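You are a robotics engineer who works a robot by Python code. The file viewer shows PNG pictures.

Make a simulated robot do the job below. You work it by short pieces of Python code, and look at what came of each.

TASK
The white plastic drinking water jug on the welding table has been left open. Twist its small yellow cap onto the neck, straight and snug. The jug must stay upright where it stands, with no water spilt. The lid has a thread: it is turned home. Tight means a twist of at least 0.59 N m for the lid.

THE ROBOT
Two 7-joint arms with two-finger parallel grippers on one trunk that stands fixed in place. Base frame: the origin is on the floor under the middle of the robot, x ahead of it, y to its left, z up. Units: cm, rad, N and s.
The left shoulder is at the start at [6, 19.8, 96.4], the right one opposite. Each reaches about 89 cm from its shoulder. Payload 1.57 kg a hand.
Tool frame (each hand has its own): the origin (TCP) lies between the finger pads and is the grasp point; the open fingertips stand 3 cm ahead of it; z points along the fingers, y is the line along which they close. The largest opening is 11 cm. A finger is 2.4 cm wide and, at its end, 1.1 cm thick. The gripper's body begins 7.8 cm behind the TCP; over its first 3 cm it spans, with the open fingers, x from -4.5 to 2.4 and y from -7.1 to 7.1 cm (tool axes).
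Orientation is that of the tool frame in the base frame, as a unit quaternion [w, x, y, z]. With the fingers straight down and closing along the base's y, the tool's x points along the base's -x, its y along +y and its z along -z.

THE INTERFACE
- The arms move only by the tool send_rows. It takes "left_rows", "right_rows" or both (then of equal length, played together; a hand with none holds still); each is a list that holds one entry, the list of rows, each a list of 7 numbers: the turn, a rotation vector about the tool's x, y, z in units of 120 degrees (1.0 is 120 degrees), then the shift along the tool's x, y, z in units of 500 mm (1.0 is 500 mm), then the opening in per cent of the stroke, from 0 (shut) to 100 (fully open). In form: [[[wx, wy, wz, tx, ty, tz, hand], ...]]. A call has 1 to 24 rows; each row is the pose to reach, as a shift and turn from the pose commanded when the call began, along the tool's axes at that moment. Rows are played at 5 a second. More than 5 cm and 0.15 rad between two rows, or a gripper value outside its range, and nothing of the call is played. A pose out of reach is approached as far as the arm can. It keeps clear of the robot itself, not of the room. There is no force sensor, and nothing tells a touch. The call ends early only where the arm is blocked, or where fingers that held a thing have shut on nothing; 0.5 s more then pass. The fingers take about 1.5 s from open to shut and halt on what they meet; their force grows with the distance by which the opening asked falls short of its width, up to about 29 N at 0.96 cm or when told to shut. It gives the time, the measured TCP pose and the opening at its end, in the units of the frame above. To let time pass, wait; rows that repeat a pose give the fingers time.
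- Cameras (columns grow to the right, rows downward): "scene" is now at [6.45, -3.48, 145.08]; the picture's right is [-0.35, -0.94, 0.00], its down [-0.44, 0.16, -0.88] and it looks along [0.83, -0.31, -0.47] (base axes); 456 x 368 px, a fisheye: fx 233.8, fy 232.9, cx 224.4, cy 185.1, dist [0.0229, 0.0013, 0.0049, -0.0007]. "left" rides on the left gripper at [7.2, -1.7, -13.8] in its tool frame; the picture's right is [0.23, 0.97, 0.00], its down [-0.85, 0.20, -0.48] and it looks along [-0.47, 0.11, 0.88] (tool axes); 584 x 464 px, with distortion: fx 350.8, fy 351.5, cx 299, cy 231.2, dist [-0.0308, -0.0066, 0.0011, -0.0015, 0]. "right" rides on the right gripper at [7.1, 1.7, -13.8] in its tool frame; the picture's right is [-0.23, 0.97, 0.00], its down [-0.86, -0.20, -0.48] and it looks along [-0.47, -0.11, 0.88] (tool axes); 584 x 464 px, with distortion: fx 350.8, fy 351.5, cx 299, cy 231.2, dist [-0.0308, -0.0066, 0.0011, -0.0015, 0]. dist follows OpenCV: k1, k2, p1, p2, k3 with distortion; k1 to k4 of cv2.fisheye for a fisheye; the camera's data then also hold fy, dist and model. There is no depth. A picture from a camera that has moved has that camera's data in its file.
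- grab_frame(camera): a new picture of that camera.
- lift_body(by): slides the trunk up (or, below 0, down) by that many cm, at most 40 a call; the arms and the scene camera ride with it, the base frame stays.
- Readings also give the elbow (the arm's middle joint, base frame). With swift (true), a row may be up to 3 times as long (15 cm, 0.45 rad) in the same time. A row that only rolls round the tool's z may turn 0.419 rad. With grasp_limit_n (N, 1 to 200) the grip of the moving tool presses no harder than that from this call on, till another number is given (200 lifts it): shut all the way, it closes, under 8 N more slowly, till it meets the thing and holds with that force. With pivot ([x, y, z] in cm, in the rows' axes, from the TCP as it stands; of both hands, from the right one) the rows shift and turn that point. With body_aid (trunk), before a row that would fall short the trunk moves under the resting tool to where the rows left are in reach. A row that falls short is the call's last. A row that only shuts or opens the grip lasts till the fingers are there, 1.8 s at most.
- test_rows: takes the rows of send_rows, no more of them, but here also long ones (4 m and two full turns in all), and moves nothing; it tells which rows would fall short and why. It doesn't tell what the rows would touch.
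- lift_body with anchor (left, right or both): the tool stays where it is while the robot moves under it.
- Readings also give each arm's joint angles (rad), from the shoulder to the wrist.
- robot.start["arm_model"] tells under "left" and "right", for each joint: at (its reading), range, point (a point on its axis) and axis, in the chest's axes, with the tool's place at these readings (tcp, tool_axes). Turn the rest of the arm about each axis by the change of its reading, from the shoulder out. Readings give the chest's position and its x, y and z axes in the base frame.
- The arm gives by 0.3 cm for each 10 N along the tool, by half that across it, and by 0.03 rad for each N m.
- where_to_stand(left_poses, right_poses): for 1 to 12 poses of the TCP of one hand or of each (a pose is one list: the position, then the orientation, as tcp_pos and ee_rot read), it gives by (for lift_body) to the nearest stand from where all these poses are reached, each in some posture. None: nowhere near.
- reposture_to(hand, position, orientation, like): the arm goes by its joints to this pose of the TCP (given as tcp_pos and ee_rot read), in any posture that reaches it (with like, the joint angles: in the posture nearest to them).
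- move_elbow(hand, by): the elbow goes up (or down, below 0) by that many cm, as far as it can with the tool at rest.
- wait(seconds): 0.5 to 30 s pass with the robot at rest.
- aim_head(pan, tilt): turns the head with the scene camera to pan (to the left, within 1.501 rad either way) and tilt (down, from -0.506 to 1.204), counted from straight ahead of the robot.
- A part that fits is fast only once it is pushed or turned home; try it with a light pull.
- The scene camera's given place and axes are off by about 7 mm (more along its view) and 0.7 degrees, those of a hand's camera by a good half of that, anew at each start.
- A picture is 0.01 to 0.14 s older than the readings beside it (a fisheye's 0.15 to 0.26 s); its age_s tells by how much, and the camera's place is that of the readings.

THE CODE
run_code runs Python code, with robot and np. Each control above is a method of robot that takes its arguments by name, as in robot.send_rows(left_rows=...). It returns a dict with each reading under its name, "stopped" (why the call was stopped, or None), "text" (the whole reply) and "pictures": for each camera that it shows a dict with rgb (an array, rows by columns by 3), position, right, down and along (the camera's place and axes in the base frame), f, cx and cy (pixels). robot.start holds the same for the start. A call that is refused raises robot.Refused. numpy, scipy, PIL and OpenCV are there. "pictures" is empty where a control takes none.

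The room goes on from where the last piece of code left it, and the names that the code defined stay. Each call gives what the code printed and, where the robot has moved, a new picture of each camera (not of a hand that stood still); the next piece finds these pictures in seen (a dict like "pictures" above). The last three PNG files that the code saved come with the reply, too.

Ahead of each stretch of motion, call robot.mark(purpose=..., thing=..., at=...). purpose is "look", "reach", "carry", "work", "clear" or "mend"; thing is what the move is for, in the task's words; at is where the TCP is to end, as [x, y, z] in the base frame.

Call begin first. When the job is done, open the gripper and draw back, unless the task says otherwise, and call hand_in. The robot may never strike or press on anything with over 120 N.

Request:
begin()

```text
The code runs in /workdir/runs/start0.
time: 0.0
left_tcp_pos: [46.79, 17.68, 97.89]
left_ee_rot: [-0.001, 0.0, 1.0, -0.001]
left_opening: 11.02
left_joint angles: [-0.232, 0.175, 0.035, 1.686, -0.349, 1.388, 0.351]
left_elbow: [14.56, 27.89, 125.13]
right_tcp_pos: [52.36, -19.93, 94.99]
right_ee_rot: [-0.001, 0.0, 1.0, 0.0]
right_opening: 11.01
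right_joint angles: [-0.145, 0.344, 0.03, 1.518, -0.363, 1.354, 0.264]
right_elbow: [19.55, -27.36, 123.44]
trunk travel left (down, up): [-41.2, 17.8]
chest position: [0.1, -0.04, 96.34]
chest axes: [[1.0, 0.0002, -0.0016], [-0.0002, 1.0, 0.0001], [0.0016, -0.0001, 1.0]]
head pan, tilt: [-0.361, 0.487]
at 0 s; pictures: scene, right, left
```

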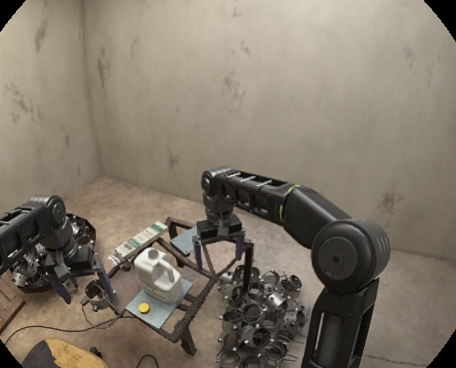

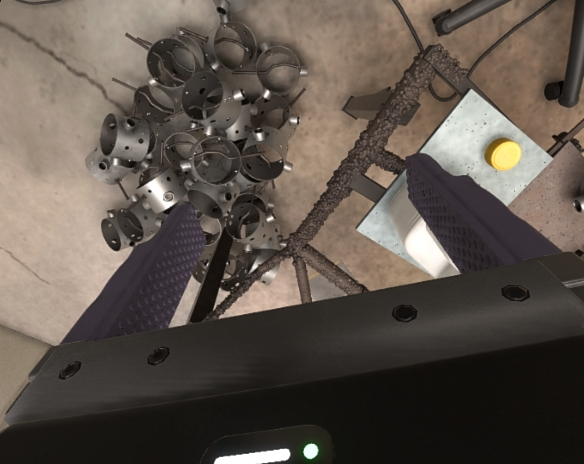

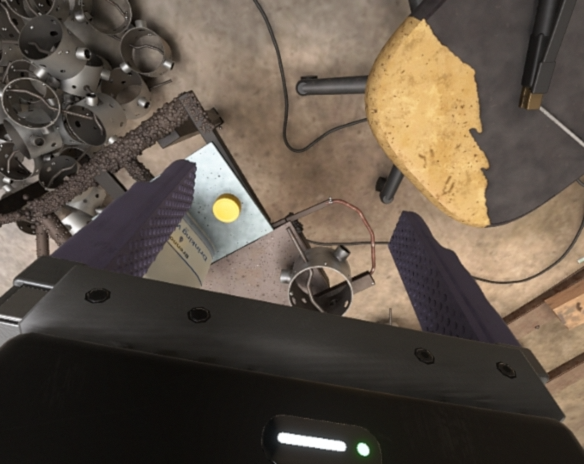

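```python
import cv2, json
from PIL import Image
S=robot.start
print({k:v for k,v in S.items() if k not in('pictures','text')})
for k,p in S['pictures'].items():
    print(k,{a:b for a,b in p.items() if a!='rgb'})
def crop(p,x0,y0,x1,y1,s,name):
    im=Image.fromarray(p['rgb'] if isinstance(p,dict) else p).crop((x0,y0,x1,y1)).resize(((x1-x0)*s,(y1-y0)*s),Image.BICUBIC); im.save(name)
crop(S['pictures']['scene'],90,210,240,360,6,'a.png')
crop(S['pictures']['right'],340,60,584,300,4,'b.png')
crop(S['pictures']['left'],100,100,340,340,4,'c.png')
```

```text
{'stopped': None, 'time': 0.0, 'left_tcp_pos': [46.79, 17.68, 97.89], 'left_ee_rot': [-0.001, 0.0, 1.0, -0.001], 'left_opening': 11.02, 'left_joint angles': [-0.232, 0.175, 0.035, 1.686, -0.349, 1.388, 0.351], 'left_elbow': [14.56, 27.89, 125.13], 'right_tcp_pos': [52.36, -19.93, 94.99], 'right_ee_rot': [-0.001, 0.0, 1.0, 0.0], 'right_opening': 11.01, 'right_joint angles': [-0.145, 0.344, 0.03, 1.518, -0.363, 1.354, 0.264], 'right_elbow': [19.55, -27.36, 123.44], 'trunk travel left (down, up)': [-41.2, 17.8], 'chest position': [0.1, -0.04, 96.34], 'chest axes': [[1.0, 0.0002, -0.0016], [-0.0002, 1.0, 0.0001], [0.0016, -0.0001, 1.0]], 'head pan, tilt': [-0.361, 0.487], 'arm_model': {'left': {'at': [-0.23283, 0.17523, 0.03578, 1.68669, -0.34941, 1.38719, 0.35151], 'range': [[-2.25147, 2.25147], [-1.46608, 2.05949], [-2.56563, 2.56563], [0.03491, 2.56563], [-2.86234, 2.86234], [-1.41372, 1.41372], [-3.00197, 3.00197]], 'point': [[5.87, 14.35, -15.02], [5.84, 19.85, 0.03], [7.4, 22.62, 8.71], [14.45, 27.98, 28.69], [25.35, 25.3, 30.09], [46.39, 17.6, 25.98], [46.4, 17.6, 18.98]], 'axis': [[-0.0015, 0.343, 0.9394], [0.2312, 0.914, -0.3333], [-0.1681, -0.2999, -0.939], [0.2653, 0.9037, -0.3361], [-0.9236, 0.3383, 0.1804], [0.3441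, 0.9389, 0.0007], [-0.0022, 0.0001, 1.0]], 'slides': [False, False, False, False, False, False, False], 'tcp': [46.44, 17.6, 1.68], 'tool_axes': [[-1.0, -0.0002, -0.0022], [-0.0002, 1.0, -0.0001], [0.0022, -0.0001, -1.0]]}, 'right': {'at': [-0.14416, 0.34366, 0.02932, 1.51879, -0.36355, 1.35525, 0.26389], 'range': [[-2.25147, 2.25147], [-1.46608, 2.05949], [-2.56563, 2.56563], [0.03491, 2.56563], [-2.86234, 2.86234], [-1.41372, 1.41372], [-3.00197, 3.00197]], 'point': [[5.87, -14.34, -15.02], [5.84, -19.84, 0.03], [8.91, -22.4, 8.37], [19.42, -27.4, 26.87], [30.55, -25.72, 27.9], [52.05, -19.91, 23.09], [52.07, -19.91, 16.09]], 'axis': [[0.0015, 0.3428, -0.9394], [-0.1443, 0.9296, 0.3391], [0.332, -0.2773, 0.9016], [-0.1716, 0.9221, 0.3468], [0.9436, 0.255, -0.2113], [-0.2611, 0.9653, -0.0008], [0.0028, 0.0, -1.0]], 'slides': [False, False, False, False, False, False, False], 'tcp': [52.12, -19.91, -1.21], 'tool_axes': [[-1.0, -0.0002, -0.0028], [-0.0002, 1.0, 0.0], [0.0028, 0.0, -1.0]]}}}
scene {'position': array([  6.45,  -3.48, 145.08]), 'right': array([-3.527e-01, -9.357e-01,  5.000e-04]), 'down': array([-0.4389,  0.1649, -0.8833]), 'along': array([ 0.8264, -0.3118, -0.4689]), 'f': 233.8, 'cx': 224.4, 'cy': 185.1, 'fy': 232.9, 'dist': array([ 0.0229,  0.0013,  0.0049, -0.0007]), 'model': 'fisheye', 'age_s': 0.23}
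right {'position': array([ 45.36, -18.28, 108.82]), 'right': array([ 0.2276,  0.9737, -0.0016]), 'down': array([ 0.8557, -0.1993,  0.4775]), 'along': array([ 0.4646, -0.1101, -0.8786]), 'f': 350.8, 'cx': 299.0, 'cy': 231.2, 'fy': 351.5, 'dist': array([-0.0308, -0.0066,  0.0011, -0.0015,  0.    ]), 'model': 'radial', 'age_s': 0.043}
left {'position': array([ 39.64,  15.93, 111.95]), 'right': array([-2.271e-01,  9.738e-01,  2.000e-04]), 'down': array([0.8562, 0.1995, 0.4766]), 'along': array([ 0.4641,  0.1084, -0.8791]), 'f': 350.8, 'cx': 299.0, 'cy': 231.2, 'fy': 351.5, 'dist': array([-0.0308, -0.0066,  0.0011, -0.0015,  0.    ]), 'model': 'radial', 'age_s': 0.028}
at 0 s; pictures: a.png, b.png, c.png
```

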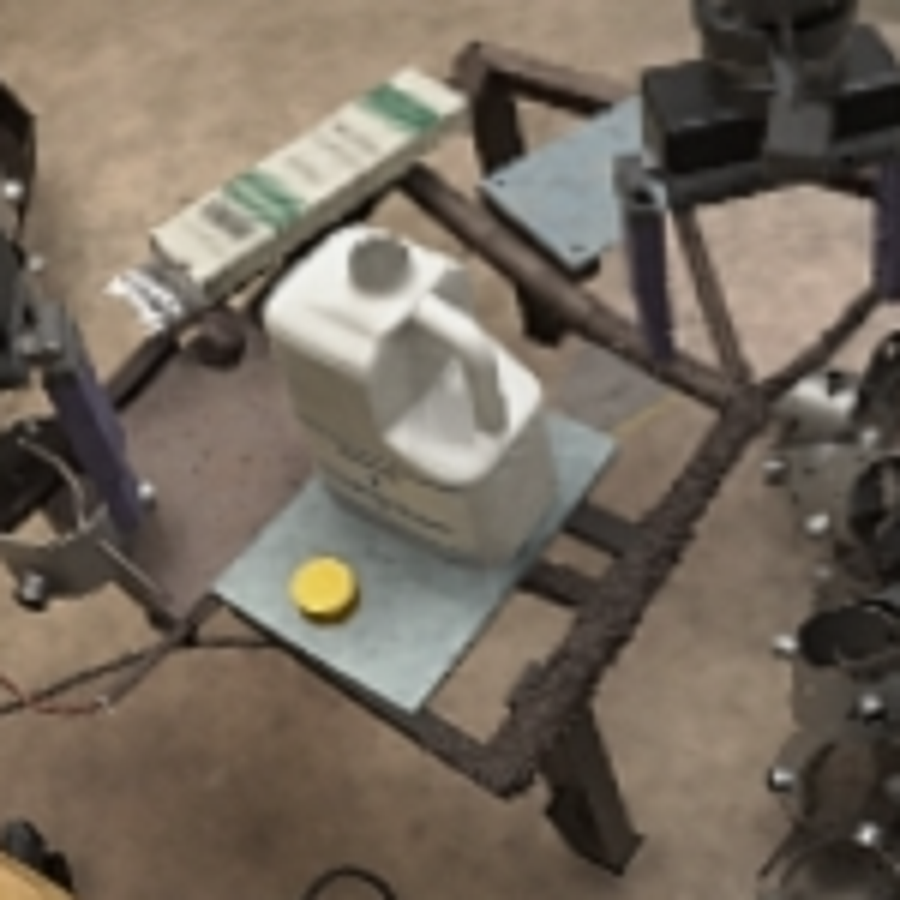

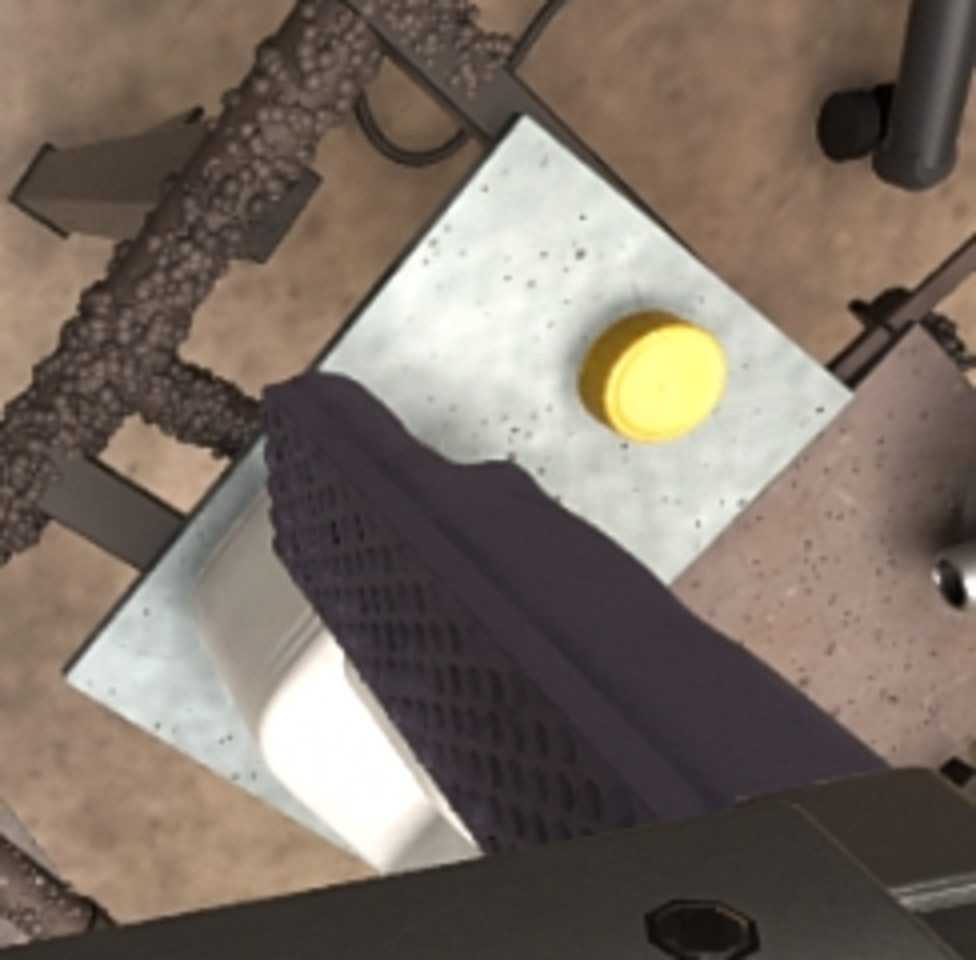

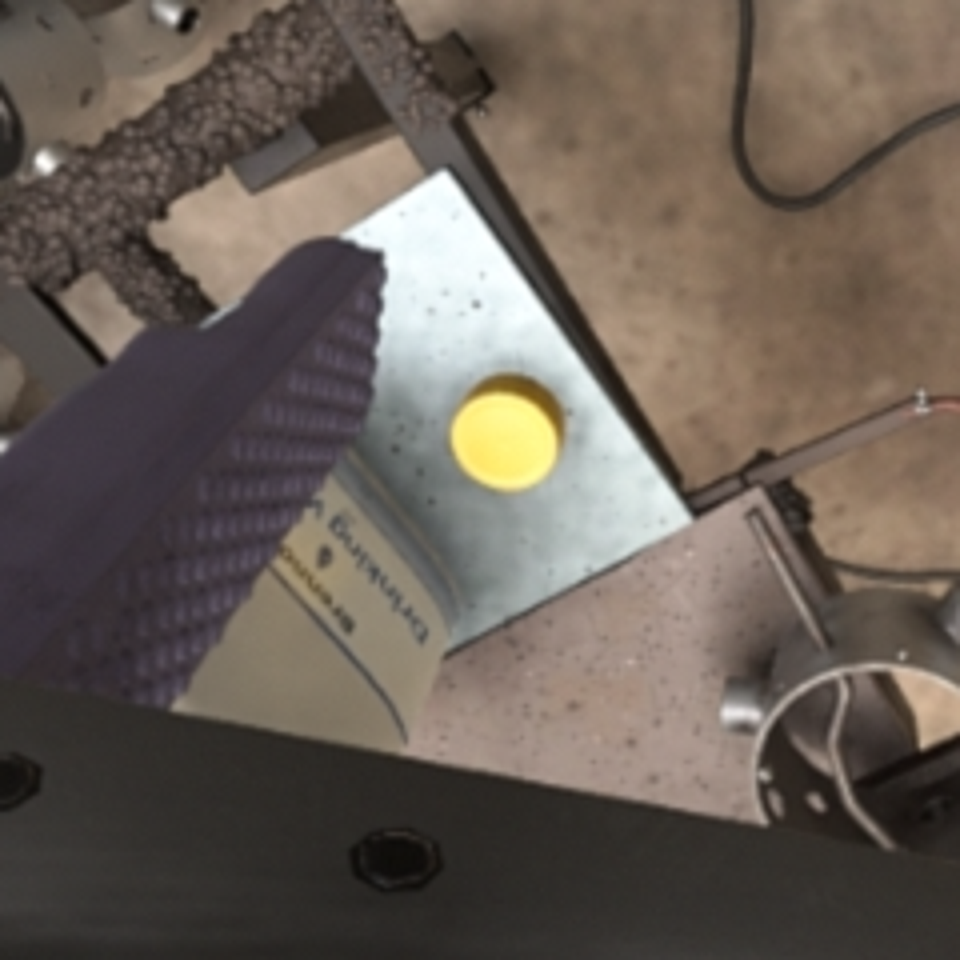

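```python
from scipy.spatial.transform import Rotation as Rot
from scipy.optimize import least_squares
np.set_printoptions(precision=2,suppress=True)
def KD(p): return np.array([[p['f'],0,p['cx']],[0,p['fy'],p['cy']],[0,0,1.]]), np.array(p['dist'],float)
def Rc(p): return np.array([p['right'],p['down'],p['along']],float).T
def ray(p,u,v):
    K,D=KD(p); x=np.array([[[u,v]]],float)
    n=(cv2.fisheye.undistortPoints(x,K,D) if p['model']=='fisheye' else cv2.undistortPoints(x,K,D))[0,0]
    d=Rc(p)@np.array([n[0],n[1],1]); return np.array(p['position'],float),d/np.linalg.norm(d)
def proj(p,X):
    K,D=KD(p); X=np.atleast_2d(X).astype(float); c=(X-p['position'])@Rc(p)
    if p['model']=='fisheye': o=cv2.fisheye.projectPoints(c.reshape(-1,1,3),np.zeros(3),np.zeros(3),K,D)[0]
    else: o=cv2.projectPoints(c.reshape(-1,1,3),np.zeros(3),np.zeros(3),K,D)[0]
    return o.reshape(-1,2)
def tri(obs):
    A=np.zeros((3,3));b=np.zeros(3)
    for p,u,v in obs:
        o,d=ray(p,u,v);M=np.eye(3)-np.outer(d,d);A+=M;b+=M@o
    X=np.linalg.solve(A,b)
    return X,[np.round(proj(p,X)[0]-[u,v],1).tolist() for p,u,v in obs]
def onz(p,u,v,z):
    o,d=ray(p,u,v);return o+d*(z-o[2])/d[2]
P0=S['pictures'];sc,pr,pl=P0['scene'],P0['right'],P0['left']
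fs=lambda x,y:(sc,90+x/6-.5,210+y/6-.5)
fr=lambda x,y:(pr,340+x/4-.5,60+y/4-.5)
fl=lambda x,y:(pl,100+x/4-.5,100+y/4-.5)
print('cap',tri([fs(323,585),fr(664,383),fl(505,440)]),tri([fr(664,383),fl(505,440)]))
print('c1',tri([fs(414,710),fr(523,115),fl(446,169)]),tri([fr(523,115),fl(446,169)]))
print('c2',tri([fs(215,587),fr(853,393),fl(693,519)]),tri([fr(853,393),fl(693,519)]))
print('c3',tri([fs(616,441),fr(66,678)]))
```

```text
cap (array([67.57,  9.61, 57.13]), [[2.0, 1.4], [4.9, 2.4], [0.7, 1.5]]) (array([67.54,  9.34, 56.3 ]), [[0.3, 1.0], [0.1, -0.9]])
c1 (array([57.01,  5.24, 55.06]), [[1.8, 1.3], [5.2, 2.3], [-0.3, 1.0]]) (array([56.96,  5.03, 53.92]), [[0.4, 1.3], [0.0, -1.3]])
c2 (array([70.61, 18.29, 55.06]), [[1.7, 1.6], [4.2, 2.8], [0.5, 1.3]]) (array([70.55, 18.15, 54.3 ]), [[0.4, 1.2], [0.1, -1.1]])
c3 (array([ 75.88, -14.54,  55.95]), [[1.9, 1.0], [5.0, 2.9]])
at 0 s; pictures: none, as the robot has not moved
```

```python
for n,q in dict(bl=(328,497),bf=(490,567),br=(555,500)).items(): print(n,onz(*fs(*q),55))
print('left base',onz(*fl(459,615),54.3),onz(*fl(350,450),54.3))
print('right base',onz(*fr(192,590),54.3),onz(*fr(265,480),54.3))
for z in (70,75,78,80,82,85): print(z,onz(*fs(380,265),z))
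print(onz(*fl(451,440),56.3),onz(*fl(559,440),56.3))
print(robot.start['text'])
g=robot.grab_frame(camera='scene'); p=g['pictures']['scene']
ims=[robot.grab_frame(camera='scene')['pictures']['scene']['rgb'].astype(float) for i in range(6)]
m=np.mean(ims,0).astype(np.uint8)
crop(m,120,235,200,325,11,'a.png')
```

```text
bl [78.29  9.33 55.  ]
bf [68.45 -1.82 55.  ]
br [73.19 -7.94 55.  ]
left base [78.52  8.16 54.3 ] [70.83  2.3  54.3 ]
right base [73.04 -9.3  54.3 ] [68.76 -5.81 54.3 ]
70 [87.5   0.88 70.  ]
75 [82.1   0.59 75.  ]
78 [78.86  0.41 78.  ]
80 [76.71  0.3  80.  ]
82 [74.55  0.18 82.  ]
85 [71.31  0.01 85.  ]
[68.26  7.05 56.3 ] [67.19 11.65 56.3 ]
time: 0.0
left_tcp_pos: [46.79, 17.68, 97.89]
left_ee_rot: [-0.001, 0.0, 1.0, -0.001]
left_opening: 11.02
left_joint angles: [-0.232, 0.175, 0.035, 1.686, -0.349, 1.388, 0.351]
left_elbow: [14.56, 27.89, 125.13]
right_tcp_pos: [52.36, -19.93, 94.99]
right_ee_rot: [-0.001, 0.0, 1.0, 0.0]
right_opening: 11.01
right_joint angles: [-0.145, 0.344, 0.03, 1.518, -0.363, 1.354, 0.264]
right_elbow: [19.55, -27.36, 123.44]
trunk travel left (down, up): [-41.2, 17.8]
chest position: [0.1, -0.04, 96.34]
chest axes: [[1.0, 0.0002, -0.0016], [-0.0002, 1.0, 0.0001], [0.0016, -0.0001, 1.0]]
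head pan, tilt: [-0.361, 0.487]
at 0 s; pictures: a.png
```

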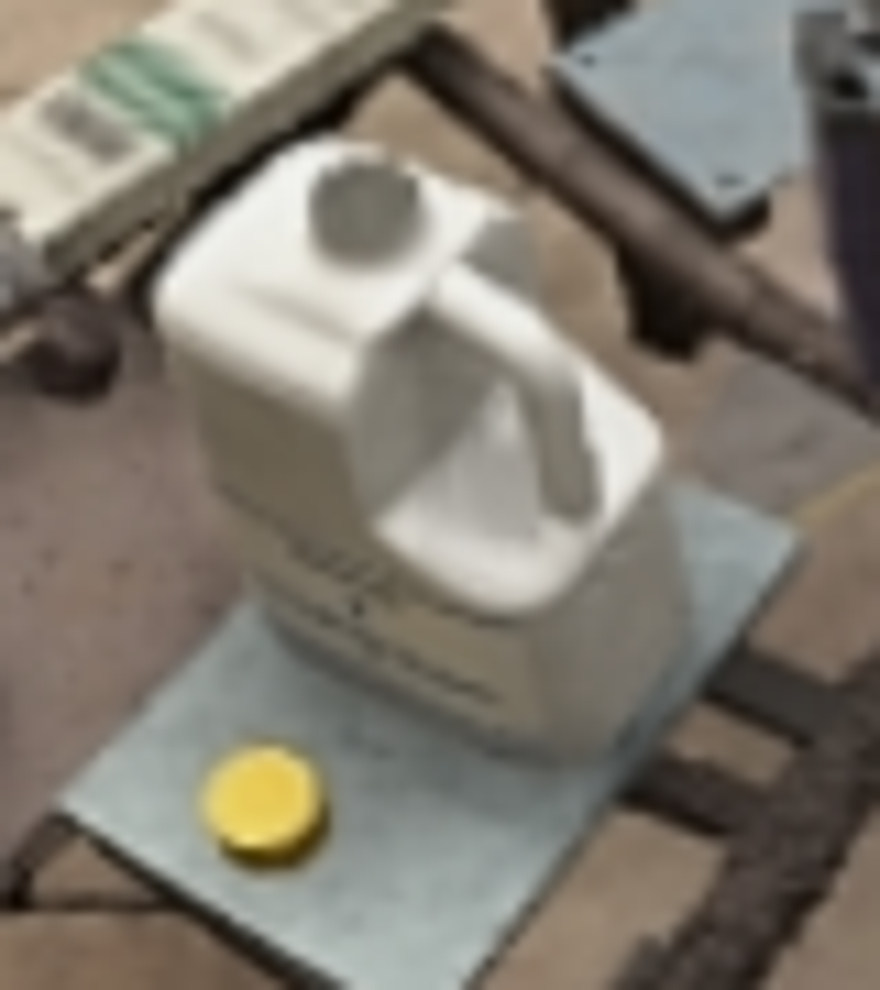

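```python
AM=S['arm_model']
def fk(h,q,full=False):
    m=AM[h];R=np.eye(3);t=np.zeros(3);pts=[];axs=[]
    for i in range(7):
        a=np.array(m['axis'][i]);a=a/np.linalg.norm(a);p=np.array(m['point'][i])
        pts.append(R@p+t);axs.append(R@a)
        Ri=Rot.from_rotvec(a*(q[i]-m['at'][i])).as_matrix()
        t=t+R@(p-Ri@p);R=R@Ri
    P=R@np.array(m['tcp'])+t;T=R@np.array(m['tool_axes']).T
    return (P,T,np.array(pts),np.array(axs)) if full else (P,T)
def ik(h,P,T,cz,q0=None,marg=0.05):
    m=AM[h];lo,hi=np.array(m['range']).T;lo=lo+marg;hi=hi-marg
    q0=np.clip(np.array(m['at'] if q0 is None else q0),lo+1e-4,hi-1e-4)
    Pc=np.array(P)-[0.1,-0.04,cz]
    def f(q):
        p,t=fk(h,q);return np.r_[p-Pc,30*Rot.from_matrix(t@T.T).as_rotvec(),0.05*(q-q0)]
    def J(q):
        p,t,pts,ax=fk(h,q,True);return np.vstack([np.cross(ax,p-pts).T,30*ax.T,0.05*np.eye(7)])
    r=least_squares(f,q0,J,bounds=(lo,hi),max_nfev=60);return r.x,np.linalg.norm(r.fun[:6])
def ori(yaw,tilt,roll=0):
    # yaw: heading of fingers (deg), tilt from straight down
    return Rot.from_euler('z',yaw,degrees=True).as_matrix()@Rot.from_euler('y',-tilt,degrees=True).as_matrix()@np.diag([-1.,1,-1])@Rot.from_euler('z',roll,degrees=True).as_matrix()
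def quat(T):
    x,y,z,w=Rot.from_matrix(T).as_quat();return [w,x,y,z]
N=np.array([77.5,0.4,79.])
for cz in (96,88,80):
  for tilt in (35,45,55,70):
    ok=[];q=None
    for yaw in range(-80,60,10):
        T=ori(yaw,tilt);P=N-T@np.array([0.3,0,2.0])
        q1,e=ik('left',P,T,cz,q)
        if e<0.1: ok.append(yaw);q=q1
    print(cz,tilt,ok)
for cz in (96,88,80):
  for tilt in (35,45,55):
    ok=[]
    for yaw in range(-60,70,15):
        T=ori(yaw,tilt);P=np.array([67.5,9.4,55.5])-T@np.array([0.3,0,2.0])
        q1,e=ik('left',P,T,cz)
        if e<0.1: ok.append(yaw)
    print('cap',cz,tilt,ok)
print(robot.where_to_stand(left_poses=[[77.5,0.4,81]+quat(ori(0,0))])['text'])
```

```text
96 35 [-60, -50, -40, -30, -20, -10, 0, 10, 20, 30]
96 45 [-60, -50, -40, -30, -20, -10, 0, 10, 20, 30]
96 55 [-70, -60, -50, -40, -30, -20, -10, 0, 10, 20, 30, 40]
96 70 [-70, -60, -50, -40, -30, -20, -10, 0, 10, 20, 30, 40]
88 35 [-50, -40, -30, -20, -10, 0, 10, 20]
88 45 [-60, -50, -40, -30, -20, -10, 0, 10, 20, 30]
88 55 [-70, -60, -50, -40, -30, -20, -10, 0, 10, 20, 30, 40]
88 70 [-70, -60, -50, -40, -30, -20, -10, 0, 10, 20, 30, 40]
80 35 [-40, -30, -20, -10, 0, 10]
80 45 [-50, -40, -30, -20, -10, 0, 10, 20]
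80 55 [-60, -50, -40, -30, -20, -10, 0, 10, 20, 30]
80 70 [-70, -60, -50, -40, -30, -20, -10, 0, 10, 20, 30, 40]
cap 96 35 [-60, -45, -30, -15, 0, 15, 30, 45, 60]
cap 96 45 [-60, -45, -30, -15, 0, 15, 30, 45, 60]
cap 96 55 [-60, -45, -30, -15, 15, 30, 45, 60]
cap 88 35 [-60, -45, -30, -15, 0, 15, 30, 45, 60]
cap 88 45 [-60, -45, -30, -15, 0, 15, 30, 45, 60]
cap 88 55 [-60, -45, -30, -15, 0, 15, 30, 45, 60]
cap 80 35 [-60, -45, -30, -15, 0, 15, 30, 45, 60]
cap 80 45 [-60, -45, -30, -15, 0, 15, 30, 45, 60]
cap 80 55 [-60, -45, -30, -15, 0, 15, 30, 45, 60]
by: None
at 0 s; pictures: scene
```

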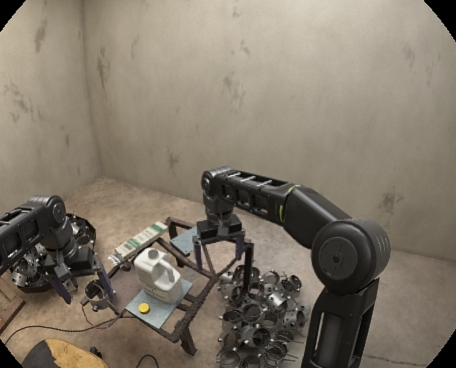

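```python
from scipy.spatial.transform import Slerp
def q2R(q): return Rot.from_quat([q[1],q[2],q[3],q[0]]).as_matrix()
def meas(r,h): return np.array(r[h+'_tcp_pos']),q2R(r[h+'_ee_rot'])
CMD={h:(*meas(S,h),100.) for h in('left','right')}
def ease(n,r=0.3):
    t=np.arange(1,n+1)/n; v=1/(1-r)
    return np.where(t<r,v*t*t/(2*r),np.where(t>1-r,1-v*(1-t)**2/(2*r),v*(t-r/2)))
def line(a,b,n,r=0.3):
    sl=Slerp([0,1],Rot.from_matrix([a[1],b[1]]))
    return [(a[0]+(np.array(b[0])-a[0])*s,sl(min(s,1)).as_matrix(),a[2]+(b[2]-a[2])*s) for s in ease(n,r)]
def rows(h,path):
    P,T,_=CMD[h]
    return [[[float(x) for x in np.r_[Rot.from_matrix(T.T@t).as_rotvec()/np.radians(120),T.T@(np.array(p)-P)/50,np.clip(g,0,100)]] for p,t,g in path]]
LOG=[]
def rep(r,hs=('left','right')):
    for h in hs:
        P,T=meas(r,h)
        print(h,'t',r['time'],'pos',P,'dpos',P-CMD[h][0],'drot(deg,base)',np.degrees(Rot.from_matrix(T@CMD[h][1].T).as_rotvec()),'open',r[h+'_opening'],'q',r[h+'_joint angles'],'elb',r[h+'_elbow'])
    print('stopped',r['stopped'],'chest',r['chest position'])
def go(left=None,right=None,test=False,**kw):
    a={};ps={'left':left,'right':right}
    for h,p in ps.items():
        if p is not None:a[h+'_rows']=rows(h,p)
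    if test: 
        r=robot.test_rows(**a);print(r['text']);return r
    r=robot.send_rows(**a,**kw)
    for h,p in ps.items():
        if p is not None:CMD[h]=(np.array(p[-1][0],float),p[-1][1],p[-1][2])
    LOG.append(r);rep(r,[h for h in ps if ps[h] is not None]);return r
CAM={}
for h in('left','right'):
    P,T=meas(S,h);p=P0[h];CAM[h]=(T.T@(p['position']-P),T.T@Rc(p))
def fake(h,P,T):
    p=dict(P0[h]);p['position']=np.array(P)+T@CAM[h][0];R=T@CAM[h][1];p['right'],p['down'],p['along']=R.T;return p
pts=np.array([N,[67.5,9.4,56.3],[71,-6,75],[70,-6.5,69]])
L1=(np.array([55,13.5,87.]),ori(-28,38),100.)
R1=(np.array([57,-18,85.]),ori(45,42),100.)
print(proj(fake('left',*L1[:2]),pts));print(proj(fake('right',*R1[:2]),pts))
lp=line(CMD['left'],L1,12);rp=line(CMD['right'],R1,12)
go(lp,rp,test=True)
print('chair',tri([(pl,366,95),(sc,88,352)]),tri([(pl,488,226),(sc,46,340)]))
print('ring',tri([(pl,320,291),(sc,97,286)]))
print('post',tri([(sc,249,245),(pr,200,320)]))
crop(P0['scene'],0,180,330,368,4,'a.png')
```

```text
[[262.15 249.41]
 [334.8   36.57]
 [196.82 195.36]
 [201.63 148.74]]
[[317.77 256.22]
 [382.82  83.15]
 [301.32 197.33]
 [294.24 142.23]]
every row is in reach
chair (array([41.38, 24.82, 77.71]), [[22.9, -6.4], [5.8, -3.3]]) (array([63.12, 61.79, 48.64]), [[1.4, 0.9], [0.7, 0.3]])
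ring (array([64.6 , 23.61, 79.56]), [[-5.6, 4.3], [-1.1, 1.8]])
post (array([ 79.23, -42.8 ,  68.24]), [[-1.3, 1.8], [-5.1, 5.1]])
at 0 s; pictures: scene, a.png
```

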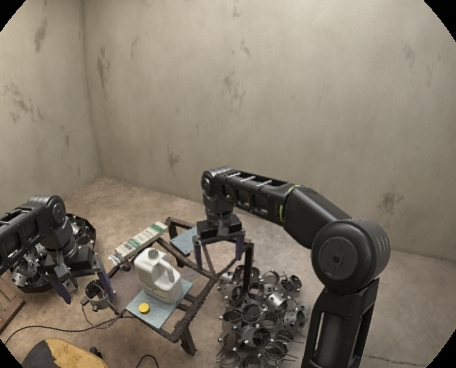

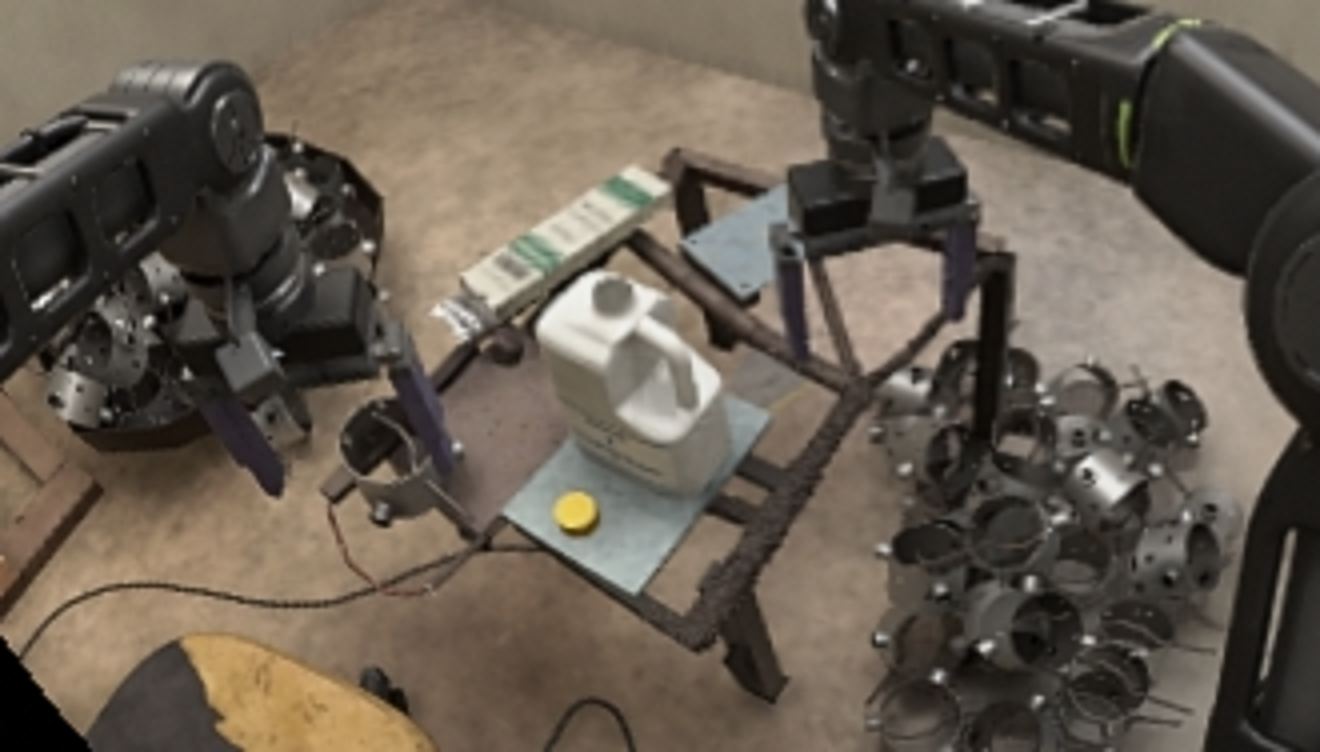

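```python
print('ring stub',tri([fl(708,706),fr(948,577)]))
robot.mark(purpose='reach',thing='yellow cap (left hand) and handle of the water jug (right hand)',at=[55,13.5,87])
r=go(lp,rp)
```

```text
ring stub (array([77.95, 20.58, 57.95]), [[0.2, -2.0], [0.9, 2.2]])
left t 3.6 pos [54.83 13.44 87.01] dpos [-0.17 -0.06  0.01] drot(deg,base) [ 0.14 -0.29  0.04] open 11.02 q [-0.017, 0.169, 0.066, 2.157, -0.243, 0.244, -0.295] elb [14.52, 29.54, 124.27]
right t 3.6 pos [ 56.93 -18.1   85.09] dpos [-0.07 -0.1   0.09] drot(deg,base) [-0.19 -0.21 -0.  ] open 11.01 q [0.496, 0.295, 0.368, 1.997, 0.396, 0.429, -1.37] elb [17.38, -33.83, 121.7]
stopped None chest [0.08, -0.05, 96.34]
at 4 s; pictures: scene, right, left
```

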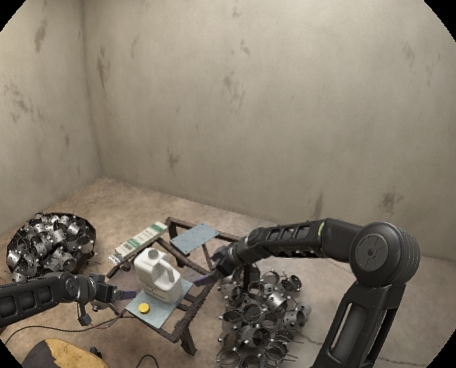

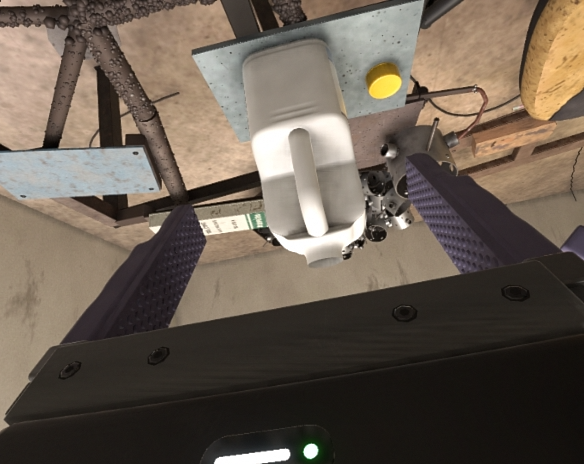

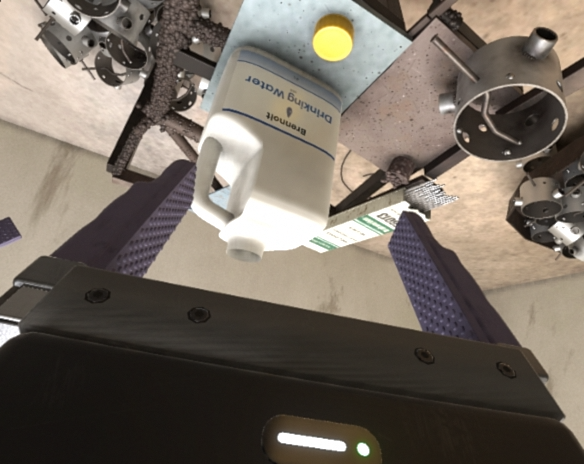

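```python
P1=dict(seen)
crop(P1['left'],180,120,300,280,7,'a.png')
crop(P1['right'],250,115,380,280,7,'b.png')
def multi(items,name):
    ims=[Image.fromarray(p['rgb'] if isinstance(p,dict) else p).crop((x0,y0,x1,y1)).resize(((x1-x0)*s,(y1-y0)*s),Image.BICUBIC) for p,x0,y0,x1,y1,s in items]
    W=sum(i.width for i in ims);H=max(i.height for i in ims);o=Image.new('RGB',(W,H));x=0
    for i in ims:o.paste(i,(x,0));x+=i.width
    o.save(name)
multi([(P1['left'],300,5,370,75,8),(P1['right'],350,45,420,115,8)],'c.png')
```

```text
at 4 s; pictures: a.png, b.png, c.png
```

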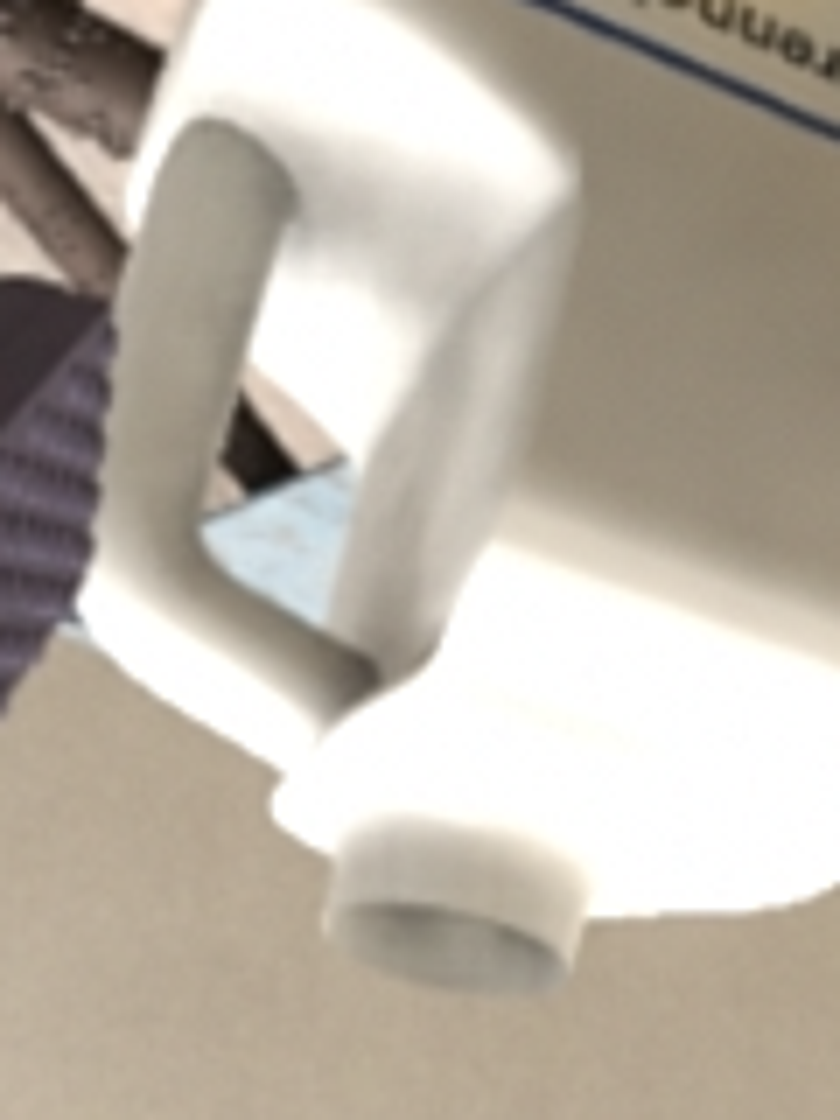

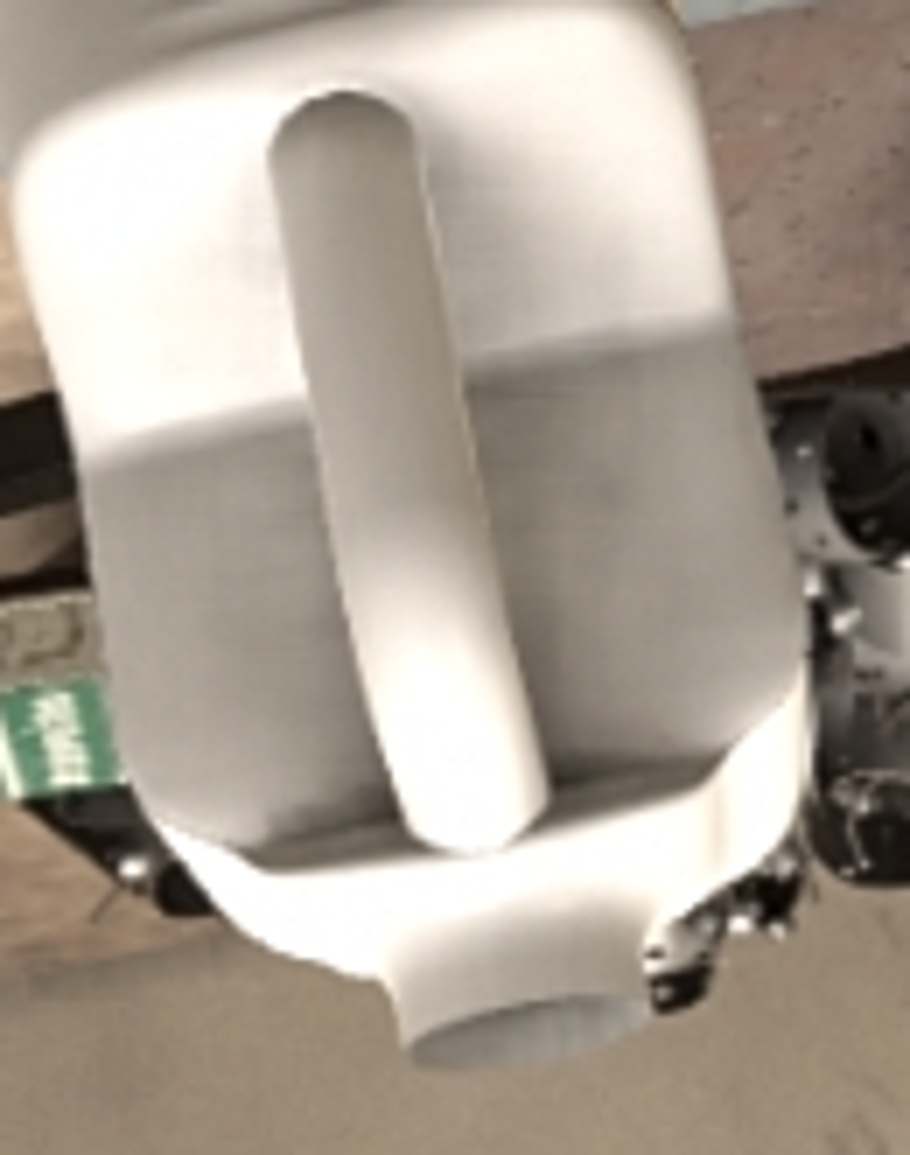

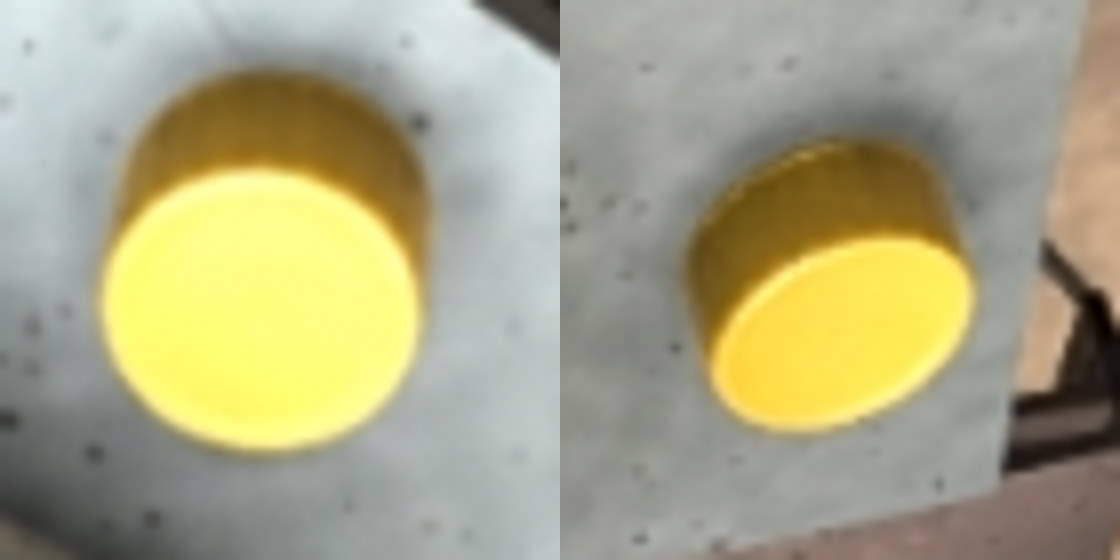

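```python
def F(p,x0,y0,s,dx=0): return lambda x,y:(p,x0+(x-dx)/s-.5,y0+y/s-.5)
a=F(P1['left'],180,120,7);b=F(P1['right'],250,115,7);cl=F(P1['left'],300,5,8);cr=F(P1['right'],350,45,8,560)
print('neck',tri([a(449,947),b(527,1033)]),tri([a(449,947),b(527,1033),fs(380,262)]))
print('cap',tri([cl(261,309),cr(842,334)]),tri([cl(261,309),cr(842,334),fr(664,383),fl(505,440)]))
print('capL',tri([cl(261,309),fl(505,440)]),'capR',tri([cr(842,334),fr(664,383)]))
print('hfoot',tri([a(235,180),b(343,140)]))
print('hbend',tri([a(145,570),b(428,600)]))
print('htop',tri([a(325,715),b(475,800)]))
Nk=tri([a(449,947),b(527,1033)])[0]
print('neck d',np.linalg.norm(onz(*a(326,922),Nk[2])-onz(*a(572,968),Nk[2])))
C=tri([cl(261,309),cr(842,334)])[0]
print('cap d',np.linalg.norm(onz(*cl(101,305),C[2])-onz(*cl(422,312),C[2])))
for hh in (1.8,2,2.2,2.4,2.6):print(hh,np.linalg.norm((onz(*cl(283,68),C[2]-hh)-C)[:2]),np.linalg.norm((onz(*cr(805,148),C[2]-hh)-C)[:2]))
```

```text
neck (array([75.08, -0.56, 80.66]), [[0.1, -1.4], [-0.1, 1.4]]) (array([75.45, -0.23, 80.77]), [[3.9, 0.7], [0.3, 3.3], [1.3, 1.0]])
cap (array([67.33,  9.23, 57.34]), [[-0.5, -3.5], [-1.1, 2.6]]) (array([67.32,  9.23, 57.11]), [[-0.3, -4.9], [-1.4, 1.3], [2.4, 1.2], [-1.2, -0.3]])
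capL (array([65.99,  9.79, 59.79]), [[-0.3, -0.1], [0.2, 0.2]]) capR (array([66.71,  8.56, 57.72]), [[-0.4, 0.3], [0.1, -0.5]])
hfoot (array([70.36, -5.43, 67.88]), [[-0.7, -3.9], [-1.1, 4.3]])
hbend (array([70.61, -5.06, 75.71]), [[-0.2, -3.4], [-0.6, 3.7]])
htop (array([73.04, -2.58, 77.45]), [[0.0, -1.1], [-0.2, 1.1]])
neck d 4.094437883162058
cap d 4.64559613602053
1.8 2.0084754260566124 3.061997740854897
2 1.875251786838007 2.8417165772119524
2.2 1.7420348080628307 2.6221643666558925
2.4 1.6088261442627638 2.4035408768474404
2.6 1.4756280472808163 2.1861247558067487
at 4 s; pictures: none, as the robot has not moved
```

```python
def ortho(p,z,x0,x1,y0,y1,res):
    xs=np.arange(x1,x0,-res);ys=np.arange(y1,y0,-res)
    X,Y=np.meshgrid(xs,ys,indexing='ij');W=np.c_[X.ravel(),Y.ravel(),np.full(X.size,z)]
    c=(W-p['position'])@Rc(p);uv=proj(p,W);bad=(c[:,2]<=0)|(np.hypot(c[:,0],c[:,1])>1.3*c[:,2]);uv[bad]=-100
    uv=uv.reshape(X.shape+(2,)).astype(np.float32)
    return cv2.remap(p['rgb'],uv[...,0],uv[...,1],cv2.INTER_CUBIC),uv
V=[('left',P0['left']),('right',P0['right']),('left',P1['left']),('right',P1['right'])]
o=[ortho(p,54.7,54,82,-6,22,0.05)[0] for h,p in V]
Image.fromarray(np.vstack([np.hstack(o[:2]),np.hstack(o[2:])])).save('a.png')
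o=[ortho(p,0,30,170,-60,80,0.25)[0] for h,p in V]
Image.fromarray(np.vstack([np.hstack(o[:2]),np.hstack(o[2:])])).save('b.png')
```

```text
at 4 s; pictures: a.png, b.png
```

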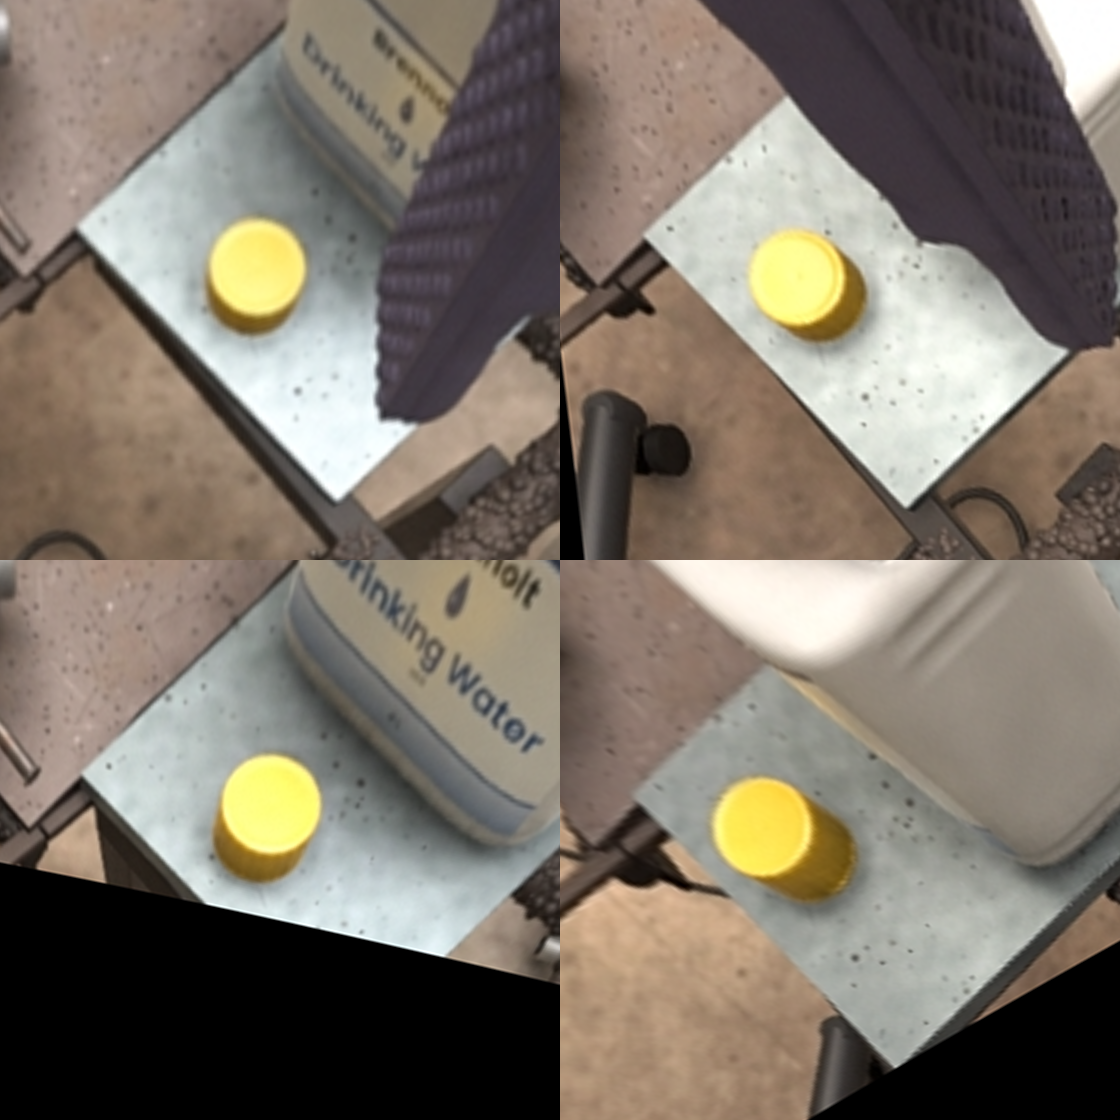

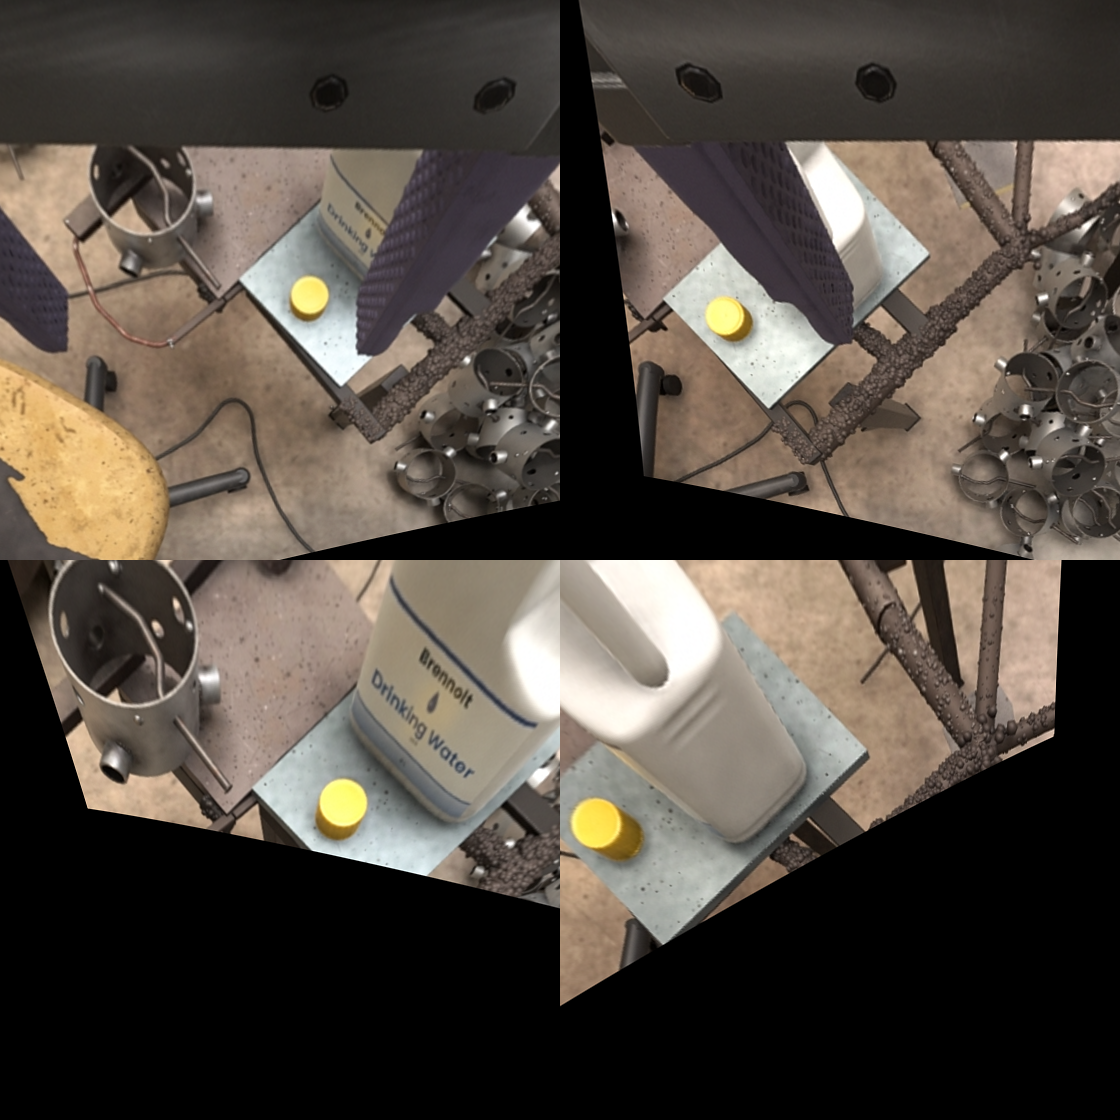

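```python
OU=[ortho(p,54.7,54,82,-6,22,0.05) for h,p in V]
def dark(p,u,v,w=2):
    g=cv2.cvtColor(p['rgb'],cv2.COLOR_RGB2GRAY).astype(np.float32)
    d=cv2.GaussianBlur(g,(0,0),0.8)-cv2.GaussianBlur(g,(0,0),2.5)
    xs=np.arange(-w,w+.01,.1,dtype=np.float32);X,Y=np.meshgrid(xs+np.float32(u),xs+np.float32(v))
    s=cv2.remap(d,X,Y,cv2.INTER_LANCZOS4);i=np.unravel_index(s.argmin(),s.shape);return float(X[i]),float(Y[i])
def op(x,y,snap=True):
    i=(y//560)*2+x//560;u,v=OU[i][1][y%560,x%560]
    return (i,*(dark(V[i][1],u,v,1.5) if snap else (u,v)))
def vo(t): return ([i for i,(h,p) in enumerate(V) if p is t[0]][0],t[1],t[2])
OBS={'p1':[op(298,390),op(866,397),op(855,958)],
'p2':[op(353,232),op(918,255),op(360,783),op(909,802)],
'p3':[op(327,215),op(333,766),op(884,785)],
'p4':[op(317,188),op(323,737),op(873,756)],
'p5':[op(346,254),op(911,275),op(353,805),op(902,823)],
'p6':[op(337,245),op(902,266),op(344,797),op(893,815)],
'p7':[op(199,137),op(765,148),op(204,685)],
'p8':[op(109,224),op(672,232),op(112,769)],
'p9':[op(285,414),op(854,419),op(843,980)],
'pc2':[op(77,229,0),op(644,236,0),op(81,773,0),op(635,796,0)],
'pc1':[op(338,500,0),op(908,508,0),op(895,1067,0)],
'pc3':[vo(fr(66,678)),(3,193,53.5)],
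'cap':[vo(t) for t in(cl(261,309),cr(842,334),fr(664,383),fl(505,440))],
'neck':[vo(a(449,947)),vo(b(527,1033))]}
multi([(P1['left'],75,275,120,320,6),(P1['left'],177,293,222,338,6),(P1['left'],402,333,447,378,6),(P1['left'],484,347,529,392,6)],'a.png')
multi([(P1['right'],48,348,93,393,6),(P1['right'],136,333,181,378,6),(P1['right'],382,290,427,335,6),(P1['right'],493,270,538,315,6)],'b.png')
A=np.vstack([np.array(Image.open('a.png')),np.array(Image.open('b.png'))]).astype(float)
Image.fromarray(np.clip(A*2.5,0,255).astype(np.uint8)).save('a.png')
multi([(P1['left'],150,145,220,235,6),(P1['left'],375,195,445,285,6)],'b.png')
multi([(P1['right'],150,190,220,280,6),(P1['right'],390,140,460,230,6)],'c.png')
```

```text
at 4 s; pictures: a.png, b.png, c.png
```

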